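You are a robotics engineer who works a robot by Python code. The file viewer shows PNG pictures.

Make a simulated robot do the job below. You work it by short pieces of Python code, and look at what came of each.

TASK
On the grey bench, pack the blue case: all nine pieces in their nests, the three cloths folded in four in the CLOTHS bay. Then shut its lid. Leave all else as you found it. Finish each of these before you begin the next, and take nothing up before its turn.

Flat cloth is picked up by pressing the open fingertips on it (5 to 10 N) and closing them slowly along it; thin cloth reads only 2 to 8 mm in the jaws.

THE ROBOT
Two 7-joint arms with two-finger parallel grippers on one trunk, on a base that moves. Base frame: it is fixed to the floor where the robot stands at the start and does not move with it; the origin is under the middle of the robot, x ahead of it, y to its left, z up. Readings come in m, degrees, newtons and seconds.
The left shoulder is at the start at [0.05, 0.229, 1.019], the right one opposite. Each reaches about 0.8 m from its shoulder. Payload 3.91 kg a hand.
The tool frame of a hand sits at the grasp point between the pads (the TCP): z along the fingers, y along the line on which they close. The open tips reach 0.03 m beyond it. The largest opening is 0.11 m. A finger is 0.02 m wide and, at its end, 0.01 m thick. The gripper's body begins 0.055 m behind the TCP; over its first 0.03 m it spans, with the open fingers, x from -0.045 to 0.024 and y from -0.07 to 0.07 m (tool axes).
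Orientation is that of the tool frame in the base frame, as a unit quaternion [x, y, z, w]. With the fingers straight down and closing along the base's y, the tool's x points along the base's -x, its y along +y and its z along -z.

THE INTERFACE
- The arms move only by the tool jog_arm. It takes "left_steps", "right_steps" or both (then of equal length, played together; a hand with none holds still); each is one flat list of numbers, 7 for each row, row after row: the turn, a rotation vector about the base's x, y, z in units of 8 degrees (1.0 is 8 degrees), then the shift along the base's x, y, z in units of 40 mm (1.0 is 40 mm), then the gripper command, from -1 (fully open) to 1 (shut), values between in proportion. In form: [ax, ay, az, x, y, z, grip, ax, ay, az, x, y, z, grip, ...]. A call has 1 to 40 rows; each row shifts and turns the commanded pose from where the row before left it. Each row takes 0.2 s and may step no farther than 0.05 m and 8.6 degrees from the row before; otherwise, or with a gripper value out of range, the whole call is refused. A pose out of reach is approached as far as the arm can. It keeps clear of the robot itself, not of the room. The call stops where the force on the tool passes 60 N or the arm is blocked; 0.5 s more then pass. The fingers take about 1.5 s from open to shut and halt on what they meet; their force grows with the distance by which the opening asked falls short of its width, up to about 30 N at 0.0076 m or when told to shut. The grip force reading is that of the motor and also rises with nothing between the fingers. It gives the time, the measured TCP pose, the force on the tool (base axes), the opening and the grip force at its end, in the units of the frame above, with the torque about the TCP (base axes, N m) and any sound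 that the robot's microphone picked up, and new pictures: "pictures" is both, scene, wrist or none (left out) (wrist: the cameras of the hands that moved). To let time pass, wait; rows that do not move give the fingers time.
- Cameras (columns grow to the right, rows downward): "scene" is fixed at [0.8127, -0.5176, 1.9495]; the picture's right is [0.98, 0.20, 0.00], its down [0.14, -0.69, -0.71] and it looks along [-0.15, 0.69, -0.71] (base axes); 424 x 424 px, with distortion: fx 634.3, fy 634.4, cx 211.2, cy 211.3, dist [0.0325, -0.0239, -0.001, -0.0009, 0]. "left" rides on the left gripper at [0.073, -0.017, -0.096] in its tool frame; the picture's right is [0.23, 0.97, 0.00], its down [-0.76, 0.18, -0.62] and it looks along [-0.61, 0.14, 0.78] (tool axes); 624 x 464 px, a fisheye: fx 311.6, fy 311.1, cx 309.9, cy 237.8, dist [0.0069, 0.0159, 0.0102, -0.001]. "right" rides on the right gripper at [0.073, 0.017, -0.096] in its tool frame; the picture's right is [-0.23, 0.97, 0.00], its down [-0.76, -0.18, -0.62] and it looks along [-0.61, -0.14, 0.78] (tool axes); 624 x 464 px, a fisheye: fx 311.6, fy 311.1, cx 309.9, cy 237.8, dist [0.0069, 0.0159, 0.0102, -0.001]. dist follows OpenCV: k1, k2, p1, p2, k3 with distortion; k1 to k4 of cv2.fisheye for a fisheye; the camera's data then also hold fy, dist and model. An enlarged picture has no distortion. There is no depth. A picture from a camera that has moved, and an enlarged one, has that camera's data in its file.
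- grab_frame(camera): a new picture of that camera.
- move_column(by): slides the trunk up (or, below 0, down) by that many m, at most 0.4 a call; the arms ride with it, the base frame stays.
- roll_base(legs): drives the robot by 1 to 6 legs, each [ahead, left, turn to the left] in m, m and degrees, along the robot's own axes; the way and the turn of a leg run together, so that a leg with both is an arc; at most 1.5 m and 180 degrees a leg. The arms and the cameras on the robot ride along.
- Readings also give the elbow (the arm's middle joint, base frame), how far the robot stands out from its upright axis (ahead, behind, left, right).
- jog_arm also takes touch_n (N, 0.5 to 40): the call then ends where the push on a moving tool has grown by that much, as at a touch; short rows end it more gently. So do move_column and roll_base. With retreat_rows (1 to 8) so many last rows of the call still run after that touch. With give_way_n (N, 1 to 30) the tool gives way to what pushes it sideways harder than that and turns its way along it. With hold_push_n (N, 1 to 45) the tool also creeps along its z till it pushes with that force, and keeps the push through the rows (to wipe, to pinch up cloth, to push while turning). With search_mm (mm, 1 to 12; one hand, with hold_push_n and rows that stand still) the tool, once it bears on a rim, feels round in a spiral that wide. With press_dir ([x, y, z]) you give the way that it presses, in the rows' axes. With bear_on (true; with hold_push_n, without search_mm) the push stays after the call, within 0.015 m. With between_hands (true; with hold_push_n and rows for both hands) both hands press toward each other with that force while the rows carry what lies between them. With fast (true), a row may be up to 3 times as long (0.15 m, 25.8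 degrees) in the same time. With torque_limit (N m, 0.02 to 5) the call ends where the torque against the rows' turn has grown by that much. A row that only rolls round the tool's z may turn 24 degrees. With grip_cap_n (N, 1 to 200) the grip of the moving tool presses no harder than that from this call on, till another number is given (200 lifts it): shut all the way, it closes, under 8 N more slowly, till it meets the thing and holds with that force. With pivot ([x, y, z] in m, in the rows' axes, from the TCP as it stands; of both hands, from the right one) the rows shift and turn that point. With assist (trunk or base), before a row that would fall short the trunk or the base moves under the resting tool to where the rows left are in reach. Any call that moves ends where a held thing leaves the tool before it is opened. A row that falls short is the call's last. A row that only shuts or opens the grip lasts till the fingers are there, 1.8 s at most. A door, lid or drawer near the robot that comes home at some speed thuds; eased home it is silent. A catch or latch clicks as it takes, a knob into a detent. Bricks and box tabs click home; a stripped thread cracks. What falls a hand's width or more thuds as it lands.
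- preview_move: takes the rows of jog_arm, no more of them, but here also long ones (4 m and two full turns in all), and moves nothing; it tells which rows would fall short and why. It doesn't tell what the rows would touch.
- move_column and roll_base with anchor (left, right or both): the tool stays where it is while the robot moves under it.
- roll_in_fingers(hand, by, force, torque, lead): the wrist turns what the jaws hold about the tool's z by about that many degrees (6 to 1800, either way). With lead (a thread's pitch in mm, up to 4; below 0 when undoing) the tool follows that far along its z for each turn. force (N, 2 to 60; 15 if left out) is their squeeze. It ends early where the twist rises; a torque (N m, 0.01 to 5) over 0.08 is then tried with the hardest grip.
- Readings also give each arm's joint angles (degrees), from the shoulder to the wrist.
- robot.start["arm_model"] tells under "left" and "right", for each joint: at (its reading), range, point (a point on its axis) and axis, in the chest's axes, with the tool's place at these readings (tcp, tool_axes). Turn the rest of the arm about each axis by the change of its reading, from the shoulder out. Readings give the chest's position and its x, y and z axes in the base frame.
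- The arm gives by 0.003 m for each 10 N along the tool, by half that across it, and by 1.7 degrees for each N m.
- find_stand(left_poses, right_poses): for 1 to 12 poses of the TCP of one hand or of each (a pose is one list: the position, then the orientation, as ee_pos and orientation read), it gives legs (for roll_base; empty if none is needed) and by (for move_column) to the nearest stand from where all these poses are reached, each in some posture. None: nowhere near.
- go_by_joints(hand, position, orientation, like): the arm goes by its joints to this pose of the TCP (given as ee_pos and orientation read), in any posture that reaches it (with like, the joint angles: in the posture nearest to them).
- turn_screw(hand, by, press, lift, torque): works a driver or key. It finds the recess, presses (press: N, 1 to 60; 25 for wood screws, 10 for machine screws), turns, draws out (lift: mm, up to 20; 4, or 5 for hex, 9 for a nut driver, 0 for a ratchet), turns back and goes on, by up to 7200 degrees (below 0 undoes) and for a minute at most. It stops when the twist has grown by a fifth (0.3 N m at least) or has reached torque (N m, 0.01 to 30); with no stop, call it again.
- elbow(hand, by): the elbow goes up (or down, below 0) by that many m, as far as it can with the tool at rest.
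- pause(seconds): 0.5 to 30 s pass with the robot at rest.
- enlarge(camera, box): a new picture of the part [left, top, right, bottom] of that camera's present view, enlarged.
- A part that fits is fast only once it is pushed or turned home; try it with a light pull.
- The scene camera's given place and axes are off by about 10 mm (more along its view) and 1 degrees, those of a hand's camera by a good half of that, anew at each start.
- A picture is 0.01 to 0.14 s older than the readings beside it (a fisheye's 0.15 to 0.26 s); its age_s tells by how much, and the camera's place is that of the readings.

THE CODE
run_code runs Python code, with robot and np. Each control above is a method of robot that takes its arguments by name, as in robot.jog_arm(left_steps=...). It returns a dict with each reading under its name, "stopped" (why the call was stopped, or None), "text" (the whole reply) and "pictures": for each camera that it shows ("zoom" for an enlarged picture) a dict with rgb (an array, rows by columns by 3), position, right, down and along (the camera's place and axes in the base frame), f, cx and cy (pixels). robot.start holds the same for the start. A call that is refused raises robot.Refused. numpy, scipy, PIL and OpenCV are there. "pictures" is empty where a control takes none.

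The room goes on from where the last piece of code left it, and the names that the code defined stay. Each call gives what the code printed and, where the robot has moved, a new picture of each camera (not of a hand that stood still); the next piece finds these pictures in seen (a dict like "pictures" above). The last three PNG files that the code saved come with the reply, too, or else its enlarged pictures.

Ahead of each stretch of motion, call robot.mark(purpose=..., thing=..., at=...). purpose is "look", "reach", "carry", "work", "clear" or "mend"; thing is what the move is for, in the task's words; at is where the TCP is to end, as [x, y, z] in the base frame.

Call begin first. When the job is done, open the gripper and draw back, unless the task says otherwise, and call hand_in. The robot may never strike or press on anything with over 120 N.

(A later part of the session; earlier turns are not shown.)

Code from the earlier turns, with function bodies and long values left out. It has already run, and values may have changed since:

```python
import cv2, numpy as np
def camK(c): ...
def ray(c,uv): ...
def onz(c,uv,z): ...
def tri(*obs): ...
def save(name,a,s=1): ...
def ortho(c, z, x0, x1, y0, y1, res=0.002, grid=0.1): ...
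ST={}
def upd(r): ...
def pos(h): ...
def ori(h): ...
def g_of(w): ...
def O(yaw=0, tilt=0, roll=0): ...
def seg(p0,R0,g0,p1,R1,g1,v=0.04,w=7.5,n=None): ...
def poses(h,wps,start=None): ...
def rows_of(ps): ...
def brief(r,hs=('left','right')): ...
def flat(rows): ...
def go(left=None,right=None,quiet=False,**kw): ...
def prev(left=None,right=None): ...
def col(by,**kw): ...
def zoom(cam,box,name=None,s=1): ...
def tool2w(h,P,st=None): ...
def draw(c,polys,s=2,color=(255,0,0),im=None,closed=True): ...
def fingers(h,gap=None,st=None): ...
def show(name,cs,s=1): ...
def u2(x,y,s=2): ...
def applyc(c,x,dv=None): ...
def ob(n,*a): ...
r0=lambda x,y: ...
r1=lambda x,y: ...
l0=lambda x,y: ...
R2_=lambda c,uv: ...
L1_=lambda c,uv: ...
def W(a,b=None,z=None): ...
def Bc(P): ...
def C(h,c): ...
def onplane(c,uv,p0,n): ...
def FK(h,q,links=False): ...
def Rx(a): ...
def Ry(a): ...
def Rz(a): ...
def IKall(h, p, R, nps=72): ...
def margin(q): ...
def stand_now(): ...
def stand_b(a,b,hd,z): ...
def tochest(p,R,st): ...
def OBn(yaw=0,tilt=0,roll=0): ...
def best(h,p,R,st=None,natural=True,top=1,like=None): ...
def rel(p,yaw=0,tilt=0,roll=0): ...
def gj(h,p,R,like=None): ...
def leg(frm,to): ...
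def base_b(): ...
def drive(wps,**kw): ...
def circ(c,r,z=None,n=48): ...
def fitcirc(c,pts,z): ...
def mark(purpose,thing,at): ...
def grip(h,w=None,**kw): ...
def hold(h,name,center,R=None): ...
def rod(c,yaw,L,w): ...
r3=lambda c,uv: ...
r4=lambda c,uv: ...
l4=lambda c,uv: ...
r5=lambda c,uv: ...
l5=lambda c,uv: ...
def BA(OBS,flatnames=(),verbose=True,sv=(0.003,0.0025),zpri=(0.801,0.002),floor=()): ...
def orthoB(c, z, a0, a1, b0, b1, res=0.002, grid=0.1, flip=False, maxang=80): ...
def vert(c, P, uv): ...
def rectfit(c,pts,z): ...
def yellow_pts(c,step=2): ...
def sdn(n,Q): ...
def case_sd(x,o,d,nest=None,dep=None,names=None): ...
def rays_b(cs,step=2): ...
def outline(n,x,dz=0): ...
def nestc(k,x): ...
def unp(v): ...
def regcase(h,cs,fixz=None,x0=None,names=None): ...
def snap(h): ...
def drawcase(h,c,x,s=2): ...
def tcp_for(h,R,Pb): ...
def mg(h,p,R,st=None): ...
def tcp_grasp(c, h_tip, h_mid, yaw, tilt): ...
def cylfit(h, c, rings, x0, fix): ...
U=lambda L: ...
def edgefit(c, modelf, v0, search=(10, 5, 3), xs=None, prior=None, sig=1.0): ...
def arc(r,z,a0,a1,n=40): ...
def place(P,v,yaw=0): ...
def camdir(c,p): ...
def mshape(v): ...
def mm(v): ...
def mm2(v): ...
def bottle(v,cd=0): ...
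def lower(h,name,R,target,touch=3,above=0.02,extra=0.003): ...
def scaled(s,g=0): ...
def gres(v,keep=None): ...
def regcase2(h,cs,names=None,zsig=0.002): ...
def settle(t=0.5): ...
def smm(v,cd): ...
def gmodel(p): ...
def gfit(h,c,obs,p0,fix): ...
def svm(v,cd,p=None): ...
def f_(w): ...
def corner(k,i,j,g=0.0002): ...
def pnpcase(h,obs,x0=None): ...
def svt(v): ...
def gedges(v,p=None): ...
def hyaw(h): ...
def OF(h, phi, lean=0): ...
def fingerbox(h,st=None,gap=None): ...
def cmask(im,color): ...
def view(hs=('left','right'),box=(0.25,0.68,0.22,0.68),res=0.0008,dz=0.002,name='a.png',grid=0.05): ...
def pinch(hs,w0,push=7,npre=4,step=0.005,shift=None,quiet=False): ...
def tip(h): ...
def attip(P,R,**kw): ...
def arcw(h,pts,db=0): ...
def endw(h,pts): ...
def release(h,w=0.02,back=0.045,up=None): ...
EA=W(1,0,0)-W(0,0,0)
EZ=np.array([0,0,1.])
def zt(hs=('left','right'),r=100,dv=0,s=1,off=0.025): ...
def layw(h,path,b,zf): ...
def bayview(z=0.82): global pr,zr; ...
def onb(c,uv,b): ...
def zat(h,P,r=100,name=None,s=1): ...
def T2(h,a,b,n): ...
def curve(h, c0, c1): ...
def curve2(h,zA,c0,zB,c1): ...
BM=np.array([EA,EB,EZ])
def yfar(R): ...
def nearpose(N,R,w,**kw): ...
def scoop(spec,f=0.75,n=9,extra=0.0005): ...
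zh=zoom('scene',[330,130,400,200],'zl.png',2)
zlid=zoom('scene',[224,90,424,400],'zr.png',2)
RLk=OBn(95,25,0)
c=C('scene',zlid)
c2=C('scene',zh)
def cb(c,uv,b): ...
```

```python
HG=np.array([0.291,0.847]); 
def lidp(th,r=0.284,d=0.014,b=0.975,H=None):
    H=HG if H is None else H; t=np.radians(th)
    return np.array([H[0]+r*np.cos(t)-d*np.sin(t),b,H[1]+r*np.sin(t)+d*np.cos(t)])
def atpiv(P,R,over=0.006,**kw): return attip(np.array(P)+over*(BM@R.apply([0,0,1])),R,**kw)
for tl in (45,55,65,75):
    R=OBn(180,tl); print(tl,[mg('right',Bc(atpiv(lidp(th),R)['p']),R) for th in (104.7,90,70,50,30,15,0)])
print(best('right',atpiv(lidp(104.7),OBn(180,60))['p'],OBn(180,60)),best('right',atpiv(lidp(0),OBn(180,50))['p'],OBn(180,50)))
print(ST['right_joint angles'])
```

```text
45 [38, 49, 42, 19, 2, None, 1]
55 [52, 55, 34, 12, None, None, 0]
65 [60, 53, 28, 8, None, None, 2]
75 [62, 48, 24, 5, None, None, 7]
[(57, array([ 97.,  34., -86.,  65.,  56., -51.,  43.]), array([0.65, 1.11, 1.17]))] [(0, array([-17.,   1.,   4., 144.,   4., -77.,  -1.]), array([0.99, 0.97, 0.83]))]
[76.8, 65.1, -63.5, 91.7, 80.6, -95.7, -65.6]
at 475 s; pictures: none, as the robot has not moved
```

```python
ths=(104.7,90,70,50,30,15,0)
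for aa,bb,zc in [(0.972,0.732,1.14),(0.972,0.732,1.27),(1.03,0.732,1.14),(1.06,0.732,1.14),(1.06,0.732,1.2),(1.09,0.732,1.14),(1.03,0.732,1.25)]:
    st=stand_b(aa,bb,180,zc)
    for t0_,t1_ in [(65,30),(70,45),(75,60)]:
        o=[]
        for th in ths:
            R=OBn(180,t1_+(t0_-t1_)*th/104.7); o.append(mg('right',Bc(atpiv(lidp(th),R)['p']),R,st))
        print(aa,bb,zc,t0_,t1_,o)
```

```text
0.972 0.732 1.14 65 30 [58, 56, 36, 18, 6, 3, 6]
0.972 0.732 1.14 70 45 [60, 53, 30, 12, None, None, 1]
0.972 0.732 1.14 75 60 [61, 50, 26, 7, None, None, 2]
0.972 0.732 1.27 65 30 [58, 54, 32, 17, 10, 12, 21]
0.972 0.732 1.27 70 45 [59, 52, 29, 13, 7, 11, 20]
0.972 0.732 1.27 75 60 [59, 51, 27, 12, 8, 13, 25]
1.03 0.732 1.14 65 30 [33, 58, 50, 31, 18, 15, 18]
1.03 0.732 1.14 70 45 [39, 61, 44, 24, 11, 8, 12]
1.03 0.732 1.14 75 60 [42, 62, 40, 20, 7, 5, 11]
1.06 0.732 1.14 65 30 [None, 48, 55, 38, 25, 21, 24]
1.06 0.732 1.14 70 45 [15, 54, 52, 31, 18, 14, 18]
1.06 0.732 1.14 75 60 [23, 57, 48, 26, 13, 11, 16]
1.06 0.732 1.2 65 30 [4, 52, 56, 36, 25, 24, 29]
1.06 0.732 1.2 70 45 [18, 56, 51, 31, 19, 18, 24]
1.06 0.732 1.2 75 60 [23, 58, 47, 27, 17, 17, 24]
1.09 0.732 1.14 65 30 [None, 33, 56, 46, 32, 28, 31]
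1.09 0.732 1.14 70 45 [None, 41, 60, 39, 24, 21, 24]
1.09 0.732 1.14 75 60 [None, 46, 56, 33, 20, 17, 22]
1.03 0.732 1.25 65 30 [35, 60, 47, 29, 20, 21, 29]
1.03 0.732 1.25 70 45 [38, 61, 43, 25, 16, 18, 26]
1.03 0.732 1.25 75 60 [40, 62, 40, 23, 16, 19, 28]
at 475 s; pictures: none, as the robot has not moved
```

```python
mark('reach','lid',W(0.36,0.975,1.16))
r=drive([(1.037,0.732,180)])
RT=OBn(180,68)
Lw=[attip([0.62,0.56,0.99],OBn(115,40,0),w=0.08)]
Rw=[attip([0.48,1.06,1.07],OBn(225,30,-10),w=0.085),attip([0.36,0.975,1.15],RT,w=0.11),dict(n=2)]
pv=prev(left=Lw,right=Rw)
if 'every row' in pv['text']:
    r=go(left=Lw,right=Rw)
    za=zat('right',(0.205,0.975,1.118),130,'zr.png',2)
```

```text
legs [[-0.066, -0.0, -0.8]]
t 476.5 stopped: None
  | stops so far: 1
base(bench) [  1.0407   0.7312 180.    ] [0.56, 0.3, 0.3, 0.57] [1.6768, 0.0729, 1.1367]
18 rows: every row is in reach
t 480.3 stopped: None
  left p [1.2444, -0.0452, 1.0137] q [0.746, -0.571, -0.274, -0.208] F [-0.1, 0.0, 0.7] T [-0.05, -0.11, 0.03] gap 0.0794 gf 0.0 
     j [102.5, 74.4, -99.4, 125.9, 105.5, -51.3, -17.8] elb [1.4399, -0.4159, 1.156]
  right p [1.0814, 0.4217, 1.1608] q [0.825, -0.071, -0.559, -0.046] F [0.6, -0.4, 0.1] T [0.01, 0.0, -0.02] gap 0.11 gf 0.1 
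     j [77.9, 44.3, -55.6, 97.8, 34.8, -68.0, 47.2] elb [1.4749, 0.5482, 1.099]
  | left joints allow a turn about the tool's z of: [150.0, -190.0]
  | right joints allow a turn about the tool's z of: [190.0, -270.0]
  | stops so far: 1
at 480 s; pictures: scene, right, left, zr.png
```

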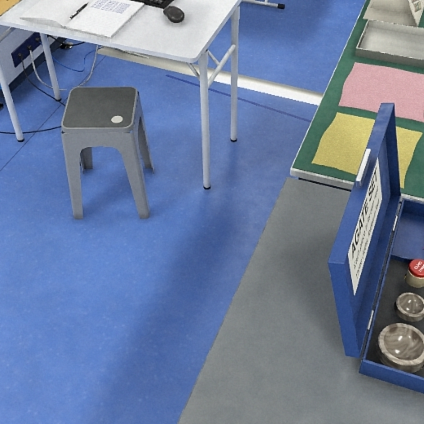

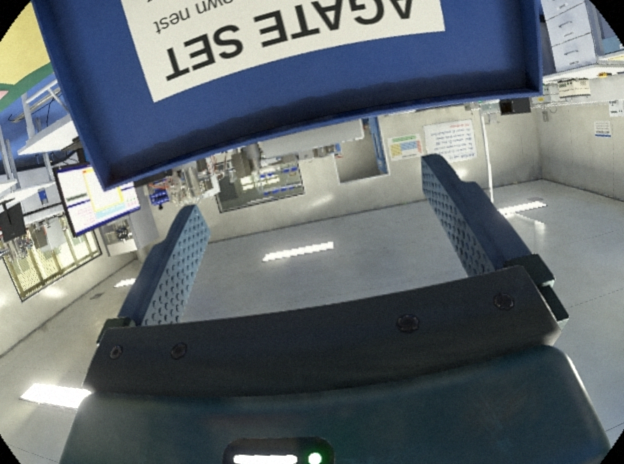

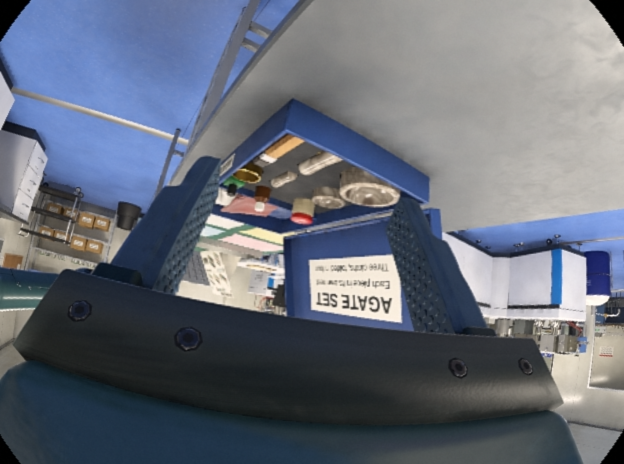

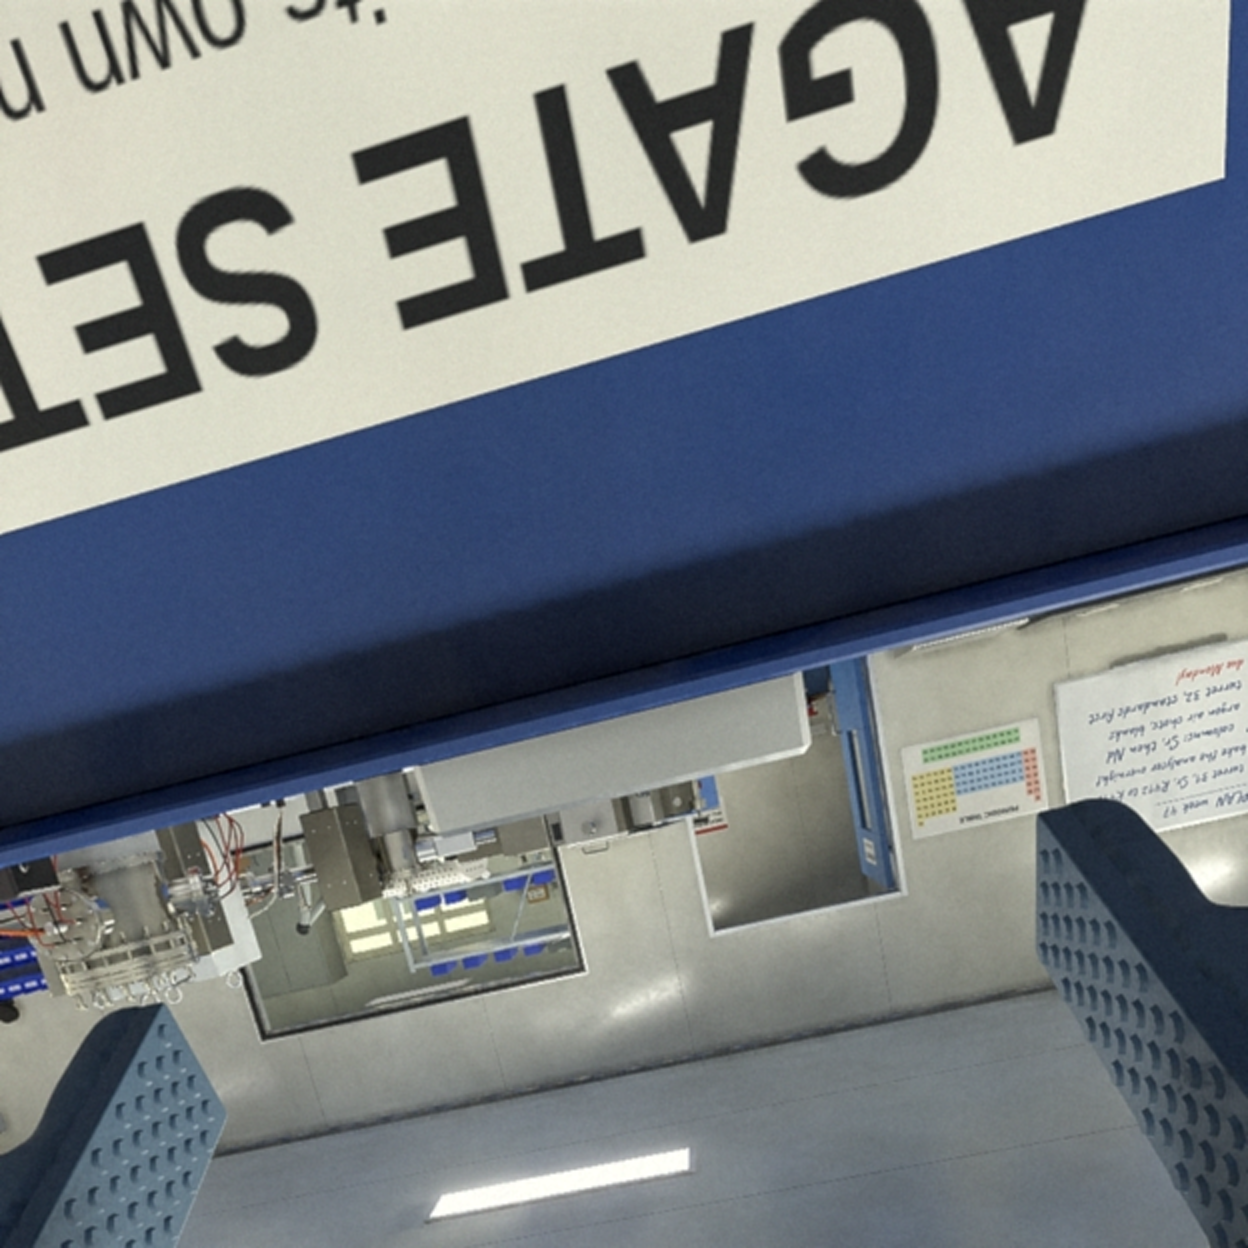

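```python
def ona(c,uv,a):
    d=ray(c,uv)[0]; o=np.array(c['position']); t=(a-Bc(o)[0])/(d@EA); return Bc(o+t*d)
c=C('right',za); print('cam',Bc(c['position']))
for a in (0.20,0.21,0.22):
    print(a,[ona(c,u2(*uv),a).round(4) for uv in [(812,740),(804,672),(800,754),(403,772),(418,820),(428,834)]])
print('rim',[ona(c,u2(*uv),0.223).round(4) for uv in [(1240,557),(830,664),(400,770),(10,863)]])
pr=snap('right'); cf=C('right',pr)
print('corners',[ona(cf,uv,0.223).round(4) for uv in [(107,188),(543,95)]])
zb=zoom('right',[235,100,385,190],'zr.png',2)
zc1=zoom('right',[70,140,150,220],'zl.png',1); zc2=zoom('right',[500,50,580,130],'a.png',1)
```

```text
cam [0.5058 0.9587 1.1276]
0.2 [array([0.2   , 0.928 , 1.1272]), array([0.2   , 0.9273, 1.1111]), array([0.2   , 0.9315, 1.1298]), array([0.2   , 1.0317, 1.1118]), array([0.2   , 1.0311, 1.1242]), array([0.2   , 1.0294, 1.1282])]
0.21 [array([0.21  , 0.929 , 1.1272]), array([0.21  , 0.9283, 1.1116]), array([0.21  , 0.9324, 1.1298]), array([0.21  , 1.0293, 1.1123]), array([0.21  , 1.0287, 1.1243]), array([0.21  , 1.0271, 1.1282])]
0.22 [array([0.22  , 0.93  , 1.1272]), array([0.22  , 0.9294, 1.1122]), array([0.22  , 0.9333, 1.1297]), array([0.22  , 1.0269, 1.1128]), array([0.22  , 1.0263, 1.1244]), array([0.22  , 1.0248, 1.1282])]
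rim [array([0.223 , 0.8347, 1.1105]), array([0.223 , 0.9237, 1.112 ]), array([0.223 , 1.0268, 1.1123]), array([0.223 , 1.1303, 1.112 ])]
corners [array([0.223 , 1.2099, 1.1092]), array([0.223 , 0.7376, 1.1105])]
at 480 s; pictures: zr.png, zl.png, a.png
```

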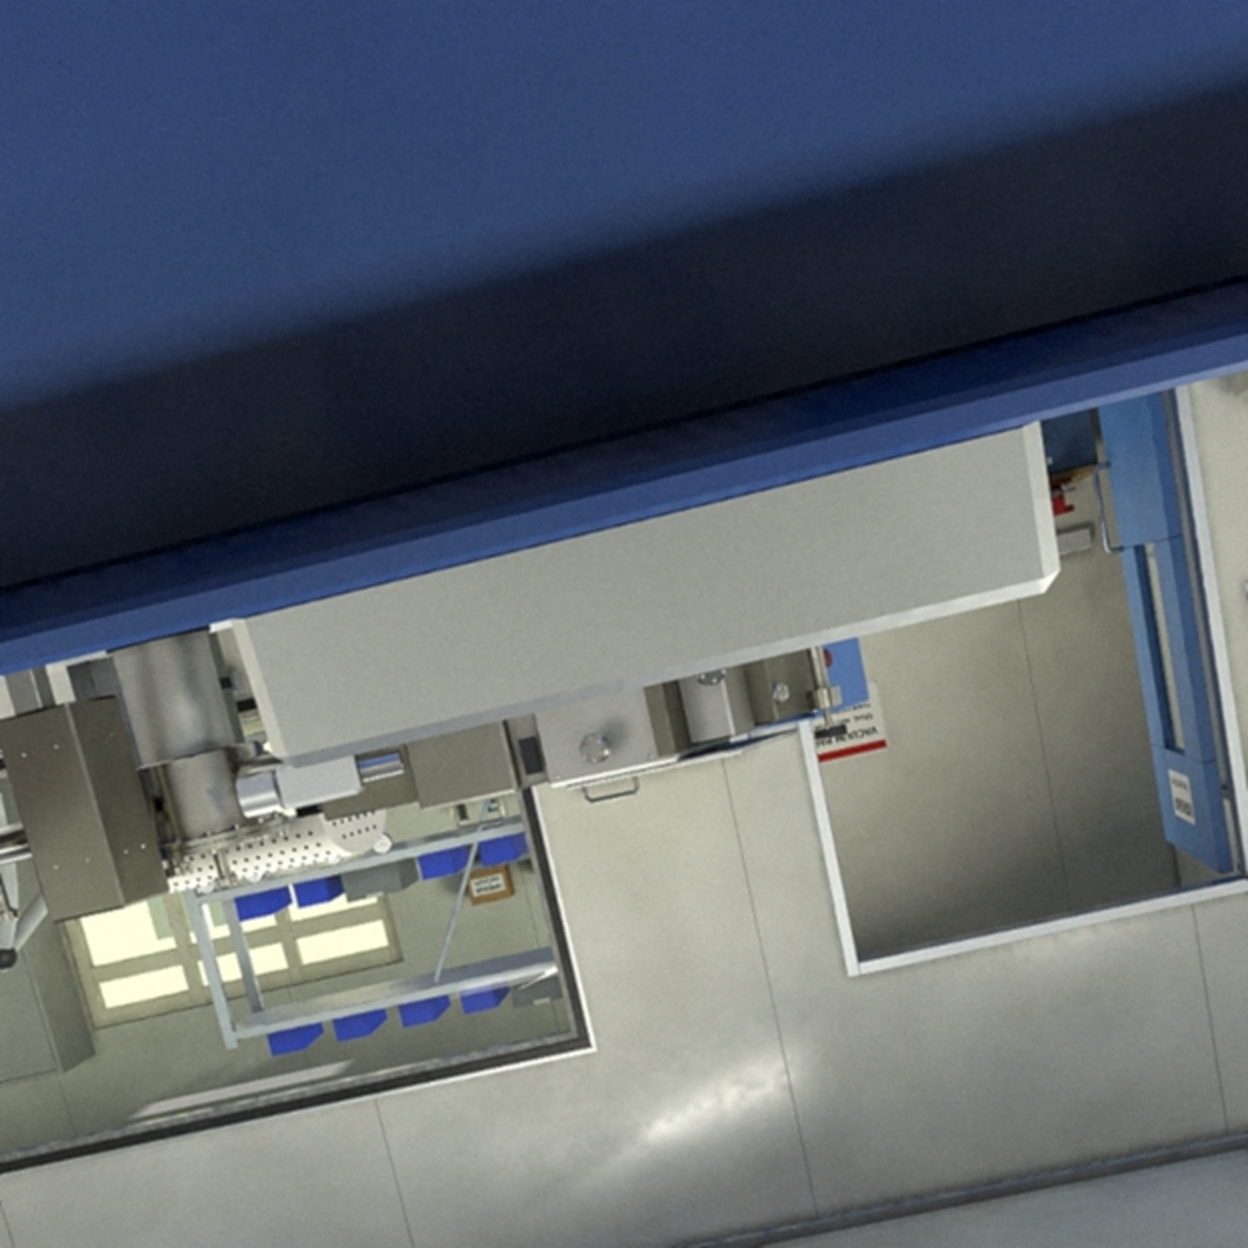

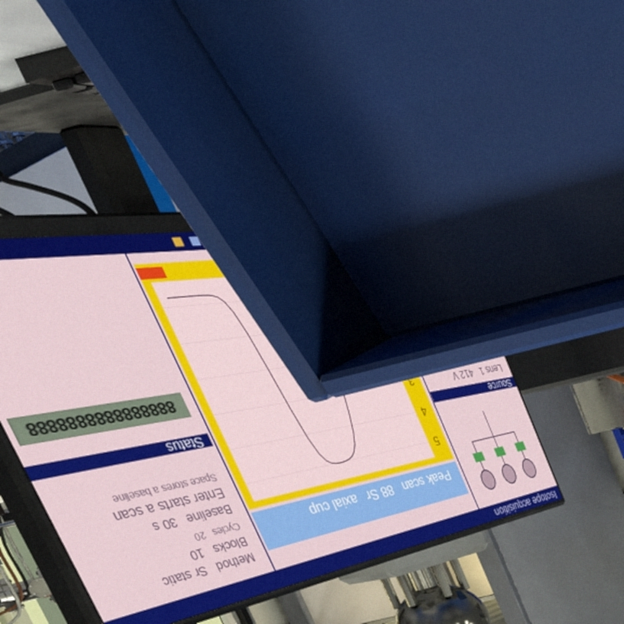

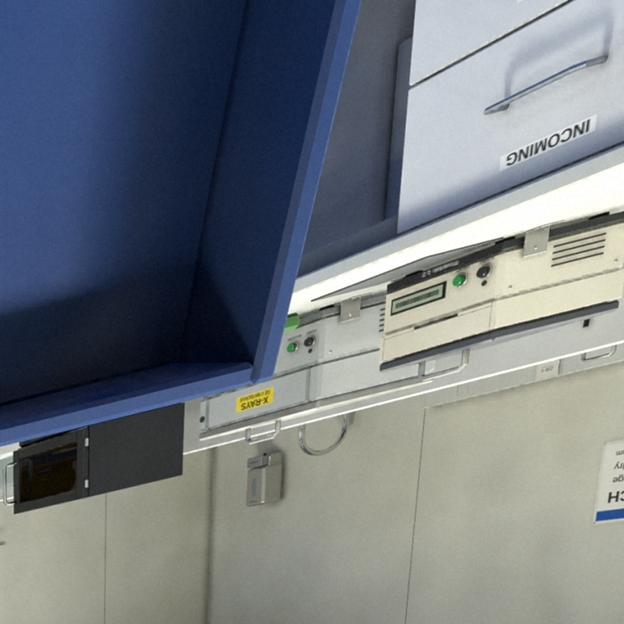

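```python
for a in (0.223,0.213):
    print(a,ona(C('right',zc1),(318,401),a).round(4),ona(C('right',zc2),(272,378),a).round(4))
cb_=C('right',zb)
print([ona(cb_,u2(*uv),0.207).round(4) for uv in [(1060,568),(1040,422),(1046,590),(231,620),(272,752),(288,766)]])
mark('reach','lid',W(0.28,0.978,1.148))
r=go(right=[attip([0.252,0.978,1.137],RT,v=0.03),dict(n=2)])
zc=zat('right',(0.205,0.978,1.12),150,'zr.png',2)
```

```text
0.223 [0.223  1.215  1.1127] [0.223  0.7379 1.1111]
0.213 [0.213  1.2241 1.1121] [0.213  0.7301 1.1105]
[array([0.207 , 0.929 , 1.1276]), array([0.207 , 0.9286, 1.1113]), array([0.207 , 0.931 , 1.1297]), array([0.207 , 1.0272, 1.1115]), array([0.207 , 1.0263, 1.1276]), array([0.207 , 1.0248, 1.1296])]
t 481.7 stopped: None
  right p [0.9752, 0.4445, 1.1491] q [0.826, -0.074, -0.556, -0.049] F [0.7, -0.1, 0.1] T [0.0, 0.01, 0.0] gap 0.11 gf 0.0 
     j [83.0, 29.7, -58.5, 64.7, 36.1, -53.0, 35.4] elb [1.418, 0.4911, 1.114]
  | right joints allow a turn about the tool's z of: [200.0, -250.0]
  | stops so far: 1
at 482 s; pictures: scene, right, zr.png
```

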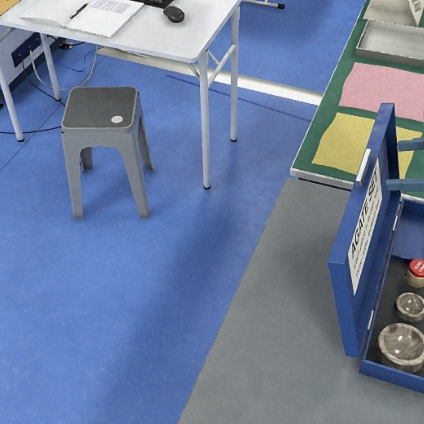

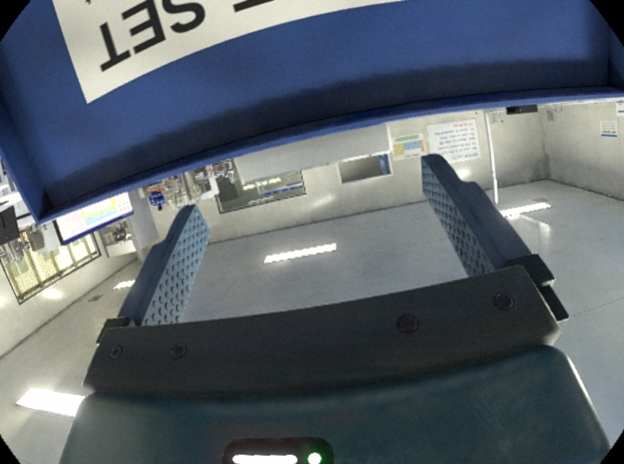

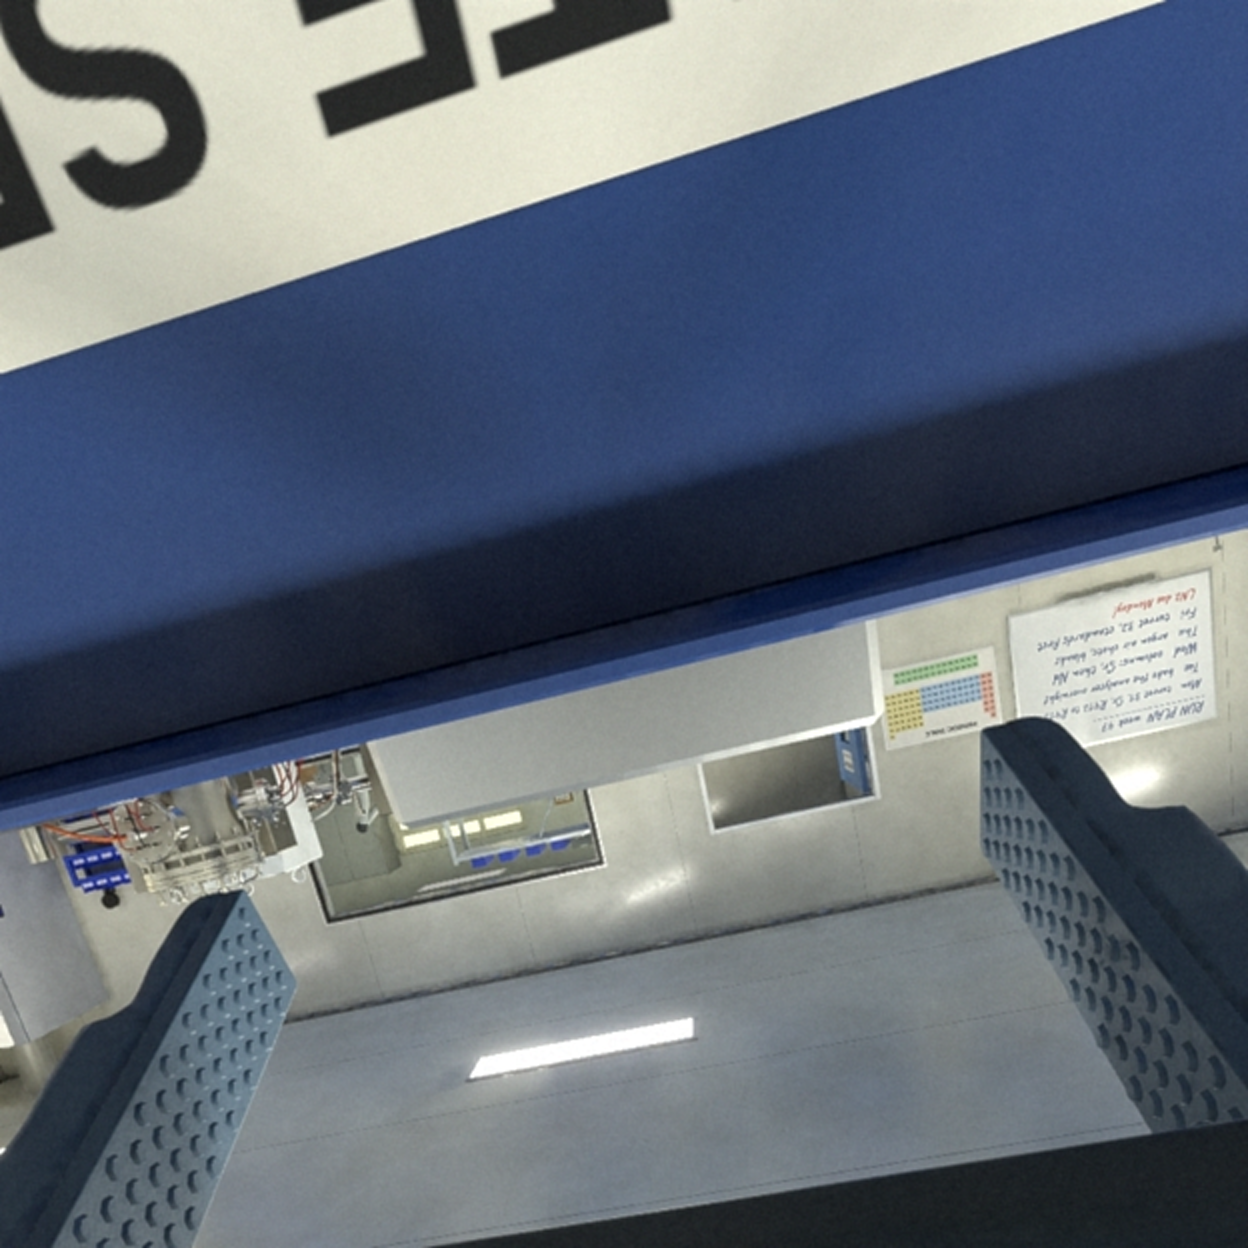

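```python
cc=C('right',zc)
E=[]
for a,b in [((1060,568),(882,713)),((272,752),(391,815)),((1040,422),(877,618)),((231,620),(364,742))]:
    X,e=tri((cb_,u2(*a)),(cc,u2(*b))); E.append(Bc(X)); print(Bc(X).round(4),e)
# by scale
for a in (0.195,0.2,0.205,0.21,0.215):
    l1=ona(cb_,u2(272,752),a)[1]-ona(cb_,u2(1060,568),a)[1]; p,q=ona(cc,u2(391,815),a),ona(cc,u2(882,713),a)
    print(a,round(l1,4),round(p[1]-q[1],4),p.round(4),q.round(4),ona(cc,u2(620,676),a+0.013).round(4))
tp=pos('right')+0.03*ori('right').apply([0,0,1]); zt_=ori('right').apply([0,0,1])
for uv in [(240,893),(297,984),(982,730),(980,848)]:
    X=onplane(cc,u2(*uv),tp,zt_); print(uv,ori('right').inv().apply(X-tp).round(4),Bc(X).round(4))
print(tip('right'),hyaw('right'))
pr2=snap('right'); print([ona(C('right',pr2),uv,0.219).round(4) for uv in [(38,223)]])
```

```text
[0.1937 0.9275 1.1274] [0.0002, 0.0002]
[0.1978 1.0288 1.1266] [0.001, 0.001]
[0.2055 0.9282 1.1106] [0.0006, 0.0006]
[0.2075 1.0272 1.1111] [0.0005, 0.0005]
0.195 0.1013 0.1026 [0.195  1.0302 1.1258] [0.195  0.9276 1.1272] [0.208  0.9758 1.1096]
0.2 0.0997 0.1 [0.2    1.0285 1.1256] [0.2    0.9285 1.1269] [0.213  0.9755 1.1098]
0.205 0.098 0.0975 [0.205  1.0269 1.1254] [0.205  0.9294 1.1267] [0.218  0.9751 1.11  ]
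0.21 0.0964 0.095 [0.21   1.0252 1.1251] [0.21   0.9302 1.1264] [0.223  0.9748 1.1102]
0.215 0.0948 0.0924 [0.215  1.0235 1.1249] [0.215  0.9311 1.1261] [0.228  0.9744 1.1103]
(240, 893) [ 0.0089 -0.0572  0.    ] [0.2562 1.0363 1.1295]
(297, 984) [-0.0095 -0.0563 -0.    ] [0.2493 1.0354 1.1465]
(982, 730) [0.0095 0.0538 0.    ] [0.2557 0.9252 1.1291]
(980, 848) [-0.0095  0.0536  0.    ] [0.2485 0.9255 1.1467]
[0.2525 0.9791 1.1378] 179.612972124321
[array([0.219 , 1.2183, 1.1096])]
at 482 s; pictures: none, as the robot has not moved
```

```python
TH0=105.3; PR=0.2865; PD=0.017
print(lidp(TH0,PR,PD,0.977))
mark('reach','lid',W(0.222,0.977,1.128))
r=go(right=[atpiv(lidp(TH0,PR,PD,0.977),RT,over=0.005,v=0.015)],touch_n=4)
if not r['stopped']:
    r=go(right=[dict(n=1)],quiet=True)
    zc=zat('right',(0.205,0.978,1.12),160,'zr.png',2)
```

```text
[0.199  0.977  1.1189]
t 484.7 stopped: None
  right p [0.9169, 0.4522, 1.1283] q [0.827, -0.068, -0.556, -0.048] F [0.7, -0.1, 0.1] T [-0.02, 0.0, 0.0] gap 0.11 gf 0.0 
     j [86.6, 17.0, -58.1, 36.7, 40.8, -39.9, 22.5] elb [1.383, 0.432, 1.1302]
  | right joints allow a turn about the tool's z of: [190.0, -210.0]
  | stops so far: 1
at 485 s; pictures: scene, right, zr.png
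```

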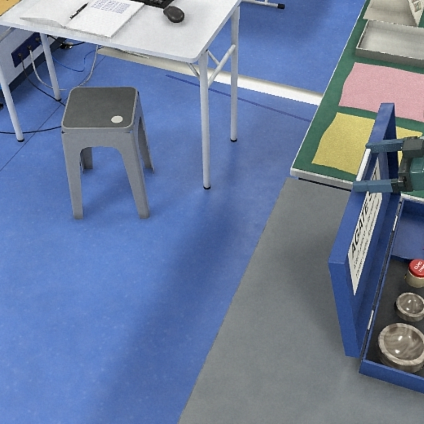

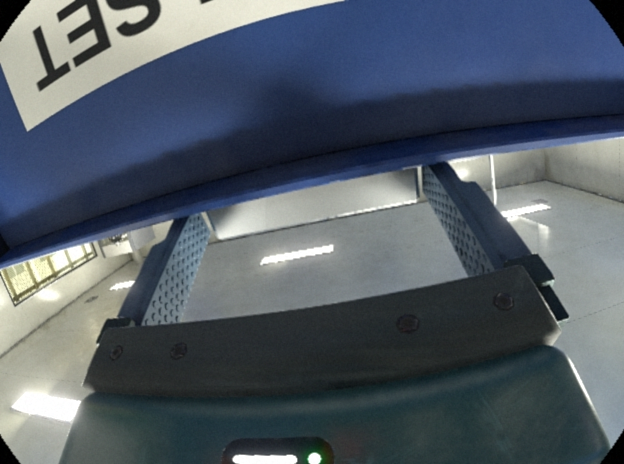

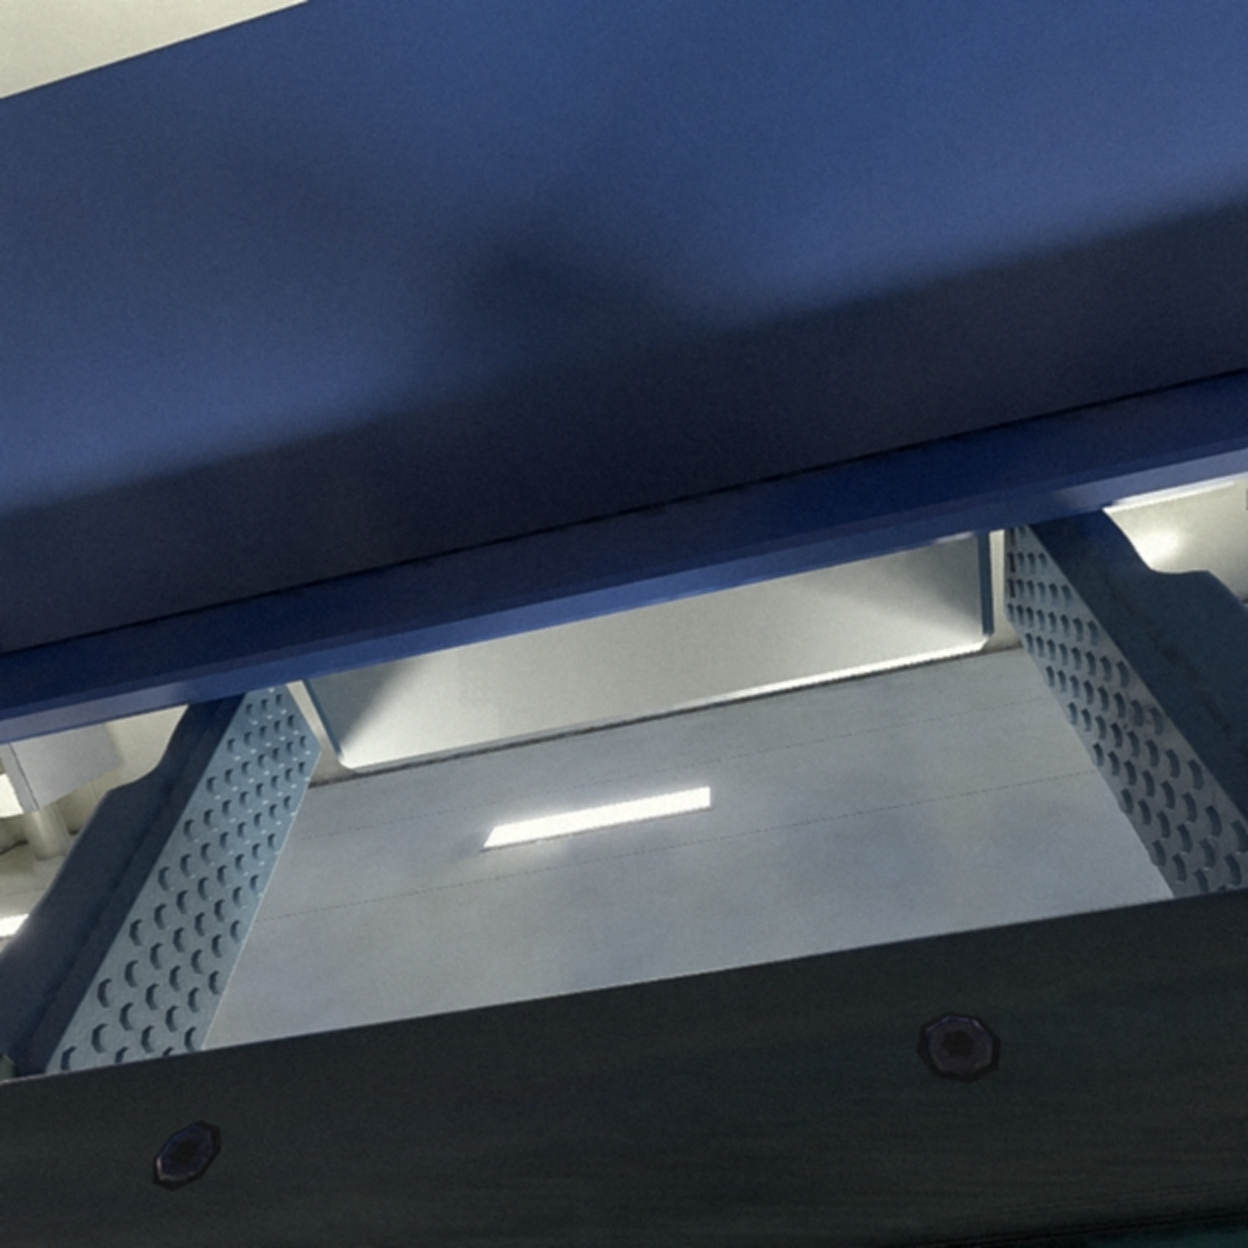

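```python
r=grip('right',grip_cap_n=15)
zh=zoom('scene',[330,130,410,210],'zl.png',1)
def tiltof(th): return 35+(68-35)*th/TH0
def arc(th0,th1,n,r=None,H=None,b=0.977):
    return [atpiv(lidp(th,PR if r is None else r,PD,b,H),OBn(180,tiltof(th)),over=0.005,n=1) for th in np.linspace(th0,th1,n+1)[1:]]
def fr(th):
    F=BM@np.array(ST['right_ft_force']); t=np.radians(th)
    print('radial %.1f tangential(open+) %.1f side %.1f'%(F[0]*np.cos(t)+F[2]*np.sin(t),-F[0]*np.sin(t)+F[2]*np.cos(t),F[1]),'gap',ST['right_finger_gap'])
if 0.094<ST['right_finger_gap']<0.103:
    mark('work','lid',W(0.60,0.977,0.885))
    r=go(right=arc(TH0,100,2)+arc(100,76,6)); fr(76)
    zh=zoom('scene',[324,120,424,240],'zr.png',1)
```

```text
t 486.1 stopped: None
  right p [0.9168, 0.4505, 1.1279] q [0.827, -0.067, -0.556, -0.048] F [-0.5, -3.1, 0.0] T [-0.07, -0.02, 0.25] gap 0.0999 gf 15.2 
     j [86.5, 17.0, -58.1, 37.0, 40.7, -40.0, 22.6] elb [1.383, 0.432, 1.1302]
  | right joints allow a turn about the tool's z of: [190.0, -210.0]
  | stops so far: 1
t 488.1 stopped: None
  right p [1.0578, 0.4278, 1.1394] q [0.868, -0.074, -0.489, -0.045] F [-1.7, -4.5, -3.4] T [0.18, 0.11, -0.12] gap 0.0999 gf 15.3 
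     j [81.0, 39.8, -57.4, 87.2, 42.3, -70.8, 40.4] elb [1.4549, 0.5321, 1.1078]
  | right joints allow a turn about the tool's z of: [200.0, -230.0]
  | stops so far: 1
radial -3.5 tangential(open+) 0.1 side -4.7 gap 0.0999
at 488 s; pictures: scene, right, zl.png, zr.png
```

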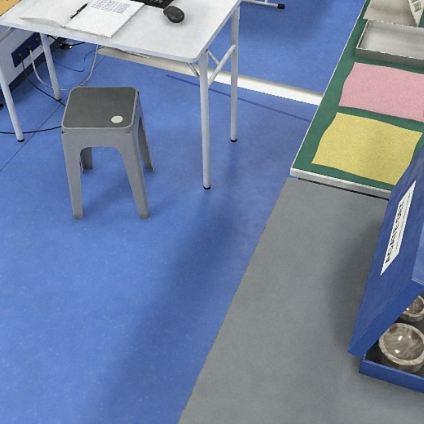

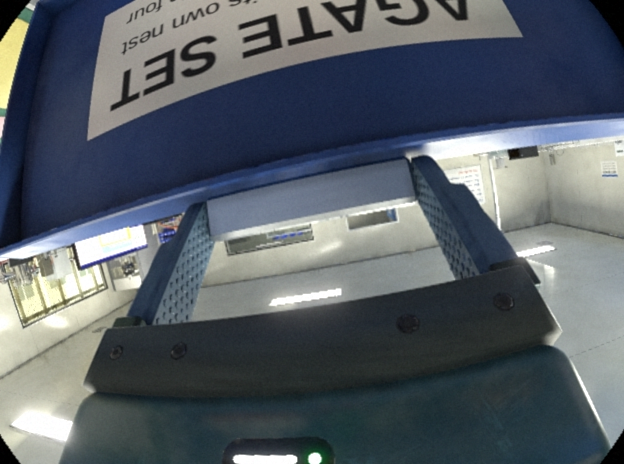

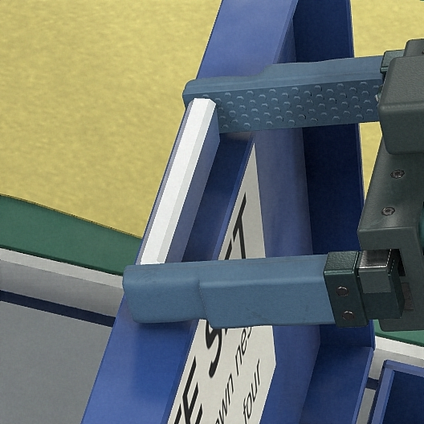

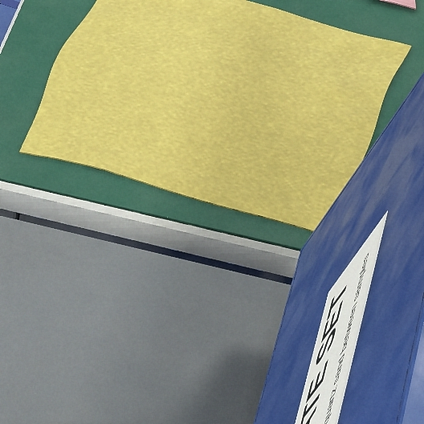

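```python
r=go(right=arc(76,50,6,r=0.2855,b=0.975)); fr(50)
F=BM@np.array(ST['right_ft_force']); rad=F[0]*np.cos(np.radians(50))+F[2]*np.sin(np.radians(50))
r2=0.2855+np.clip(rad*0.0003,-0.003,0.003); b2=0.975+np.clip(F[1]*0.0004,-0.003,0.003); print(r2,b2)
if abs(rad)<12 and not r['stopped']:
    r=go(right=arc(50,22,7,r=r2,b=b2)); fr(22)
zl=zat('left',(0.48,0.95,0.89),110,'zl.png',2)
```

```text
t 489.7 stopped: None
  right p [1.1709, 0.4091, 1.0919] q [0.9, -0.078, -0.427, -0.04] F [-4.3, -0.8, -6.7] T [0.31, 0.06, 0.0] gap 0.0999 gf 15.1 
     j [73.9, 53.0, -55.5, 113.9, 47.9, -83.0, 51.5] elb [1.516, 0.5741, 1.0929]
  | right joints allow a turn about the tool's z of: [190.0, -240.0]
  | stops so far: 1
radial -7.8 tangential(open+) -1.2 side -1.5 gap 0.0999
0.28316941241899257 0.9743919091339197
t 491.5 stopped: None
  right p [1.2559, 0.395, 0.9914] q [0.93, -0.079, -0.358, -0.034] F [0.6, 6.1, -1.6] T [0.45, 0.07, 0.17] gap 0.0999 gf 15.2 
     j [62.2, 63.1, -59.5, 130.2, 46.5, -82.0, 61.8] elb [1.5731, 0.596, 1.0732]
  | right joints allow a turn about the tool's z of: [190.0, -240.0]
  | stops so far: 1
radial -1.0 tangential(open+) -1.3 side 6.1 gap 0.0999
at 492 s; pictures: scene, right, zl.png
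```

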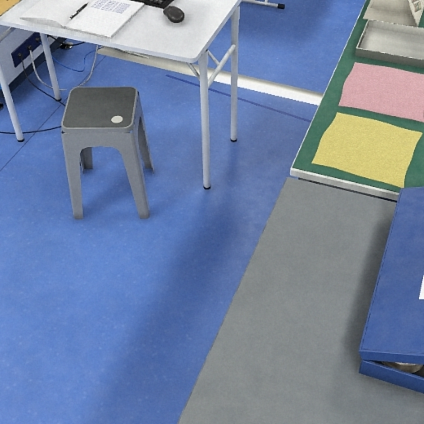

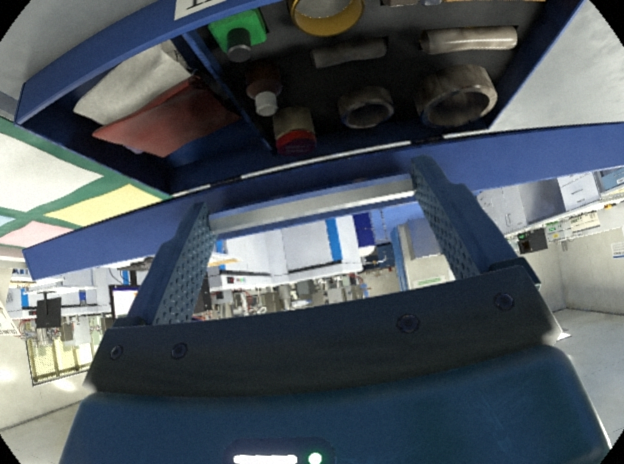

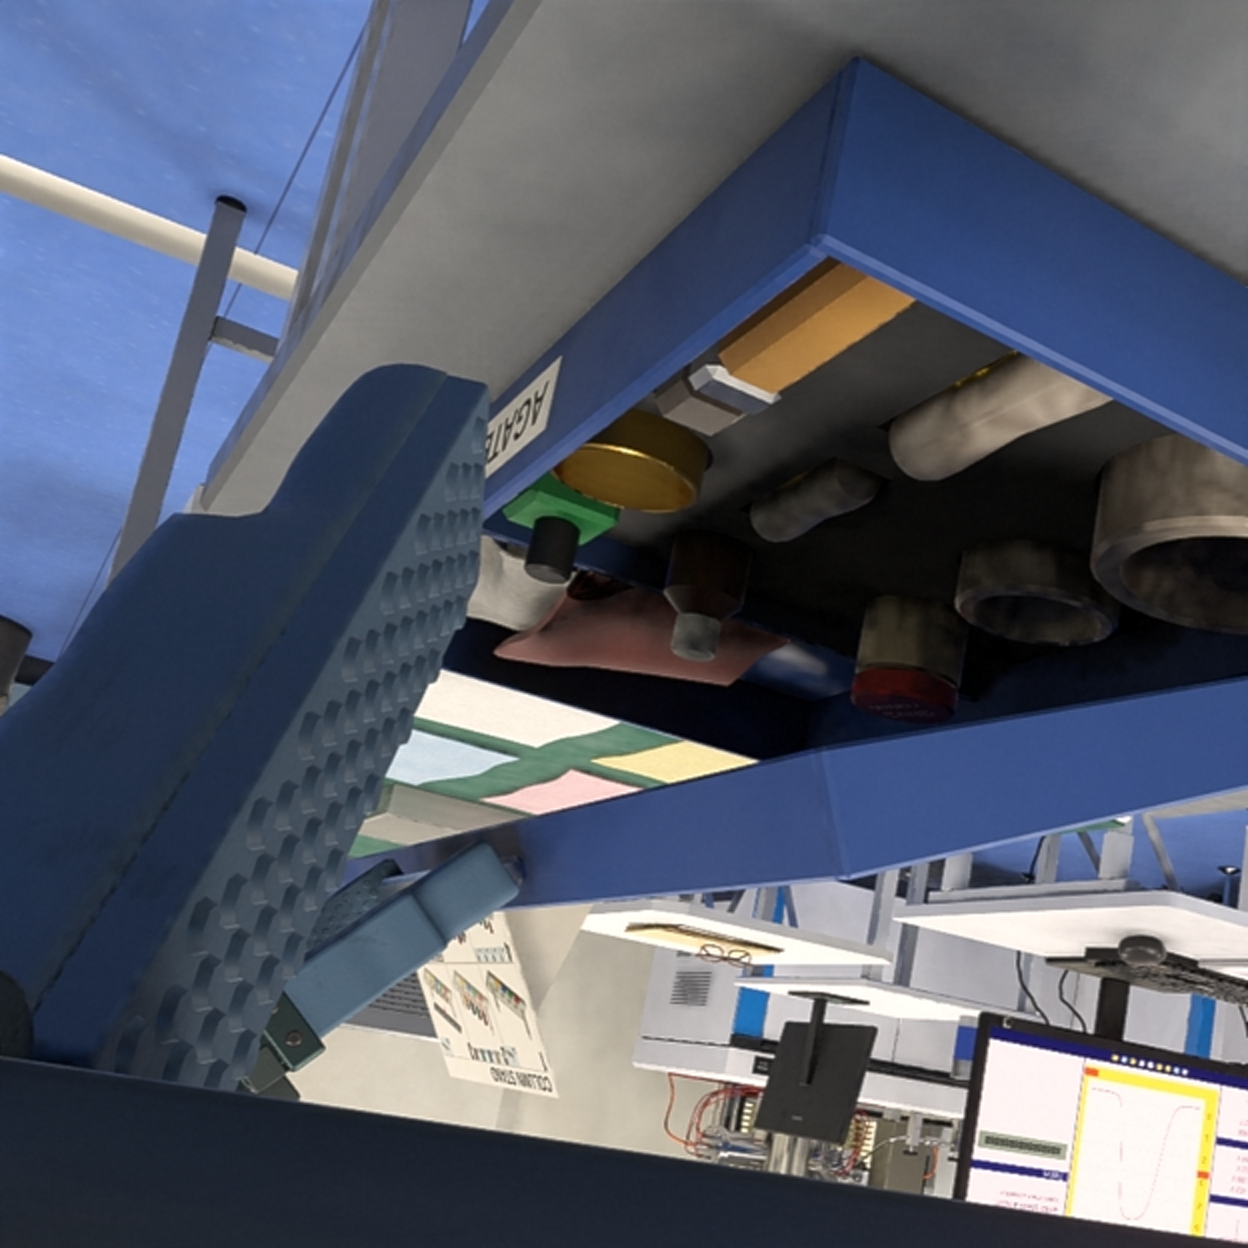

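```python
r=go(right=arc(22,4,6,r=0.2832,b=0.9765)); fr(4)
r=go(right=arc(4,-2,6,r=0.2832,b=0.9765),touch_n=7); fr(0); print(tip('right')); print(r['text'][-400:])
zl=zat('left',(0.5,0.80,0.85),110,'zl.png',2)
zt(('right',),r=200)
```

```text
t 493.1 stopped: None
  right p [1.2791, 0.3916, 0.9039] q [0.947, -0.086, -0.309, -0.02] F [4.8, 10.9, -1.1] T [0.01, 0.14, 0.14] gap 0.1001 gf 15.3 
     j [51.6, 64.3, -64.1, 129.5, 40.0, -75.2, 65.0] elb [1.5921, 0.5962, 1.0501]
  | right joints allow a turn about the tool's z of: [170.0, -250.0]
  | stops so far: 1
radial 2.8 tangential(open+) -1.3 side 11.6 gap 0.1001
t 494.5 stopped: stopped in row 4 (right hand): the force on the tool changed by as much as was asked; the commanded pose now lies on the row's line, as far along as the tool got
  right p [1.2793, 0.3908, 0.8943] q [0.949, -0.085, -0.303, -0.03] F [2.7, 2.3, -1.2] T [0.15, -0.05, 0.01] gap 0.0999 gf 15.2 
     j [50.8, 63.3, -64.8, 128.8, 38.5, -76.1, 65.1] elb [1.589, 0.5929, 1.045]
  | right joints allow a turn about the tool's z of: [170.0, -250.0]
  | stops so far: 1
  | stopped in row 4 (right hand): the force on the tool changed by as much as was asked; the commanded pose now lies on the row's line, as far along as the tool got
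radial 2.3 tangential(open+) -1.2 side 2.7 gap 0.0999
[0.5717 0.978  0.8699]
0.357, 0.146]
robot x, y, heading: [1.6827, 0.0709, 170.2]
stands out: [0.47, 0.3, 0.59, 0.56]
chest position: [1.6776, 0.073, 1.1366]
chest axes: [[-0.9854, 0.1705, 0.0], [-0.1705, -0.9854, 0.0003], [0.0001, 0.0003, 1.0]]
stops so far: 1
stopped in row 4 (right hand): the force on the tool changed by as much as was asked; the commanded pose now lies on the row's line, as far along as the tool got
at 494 s; pictures: scene, right, zl.png, zright.png
```

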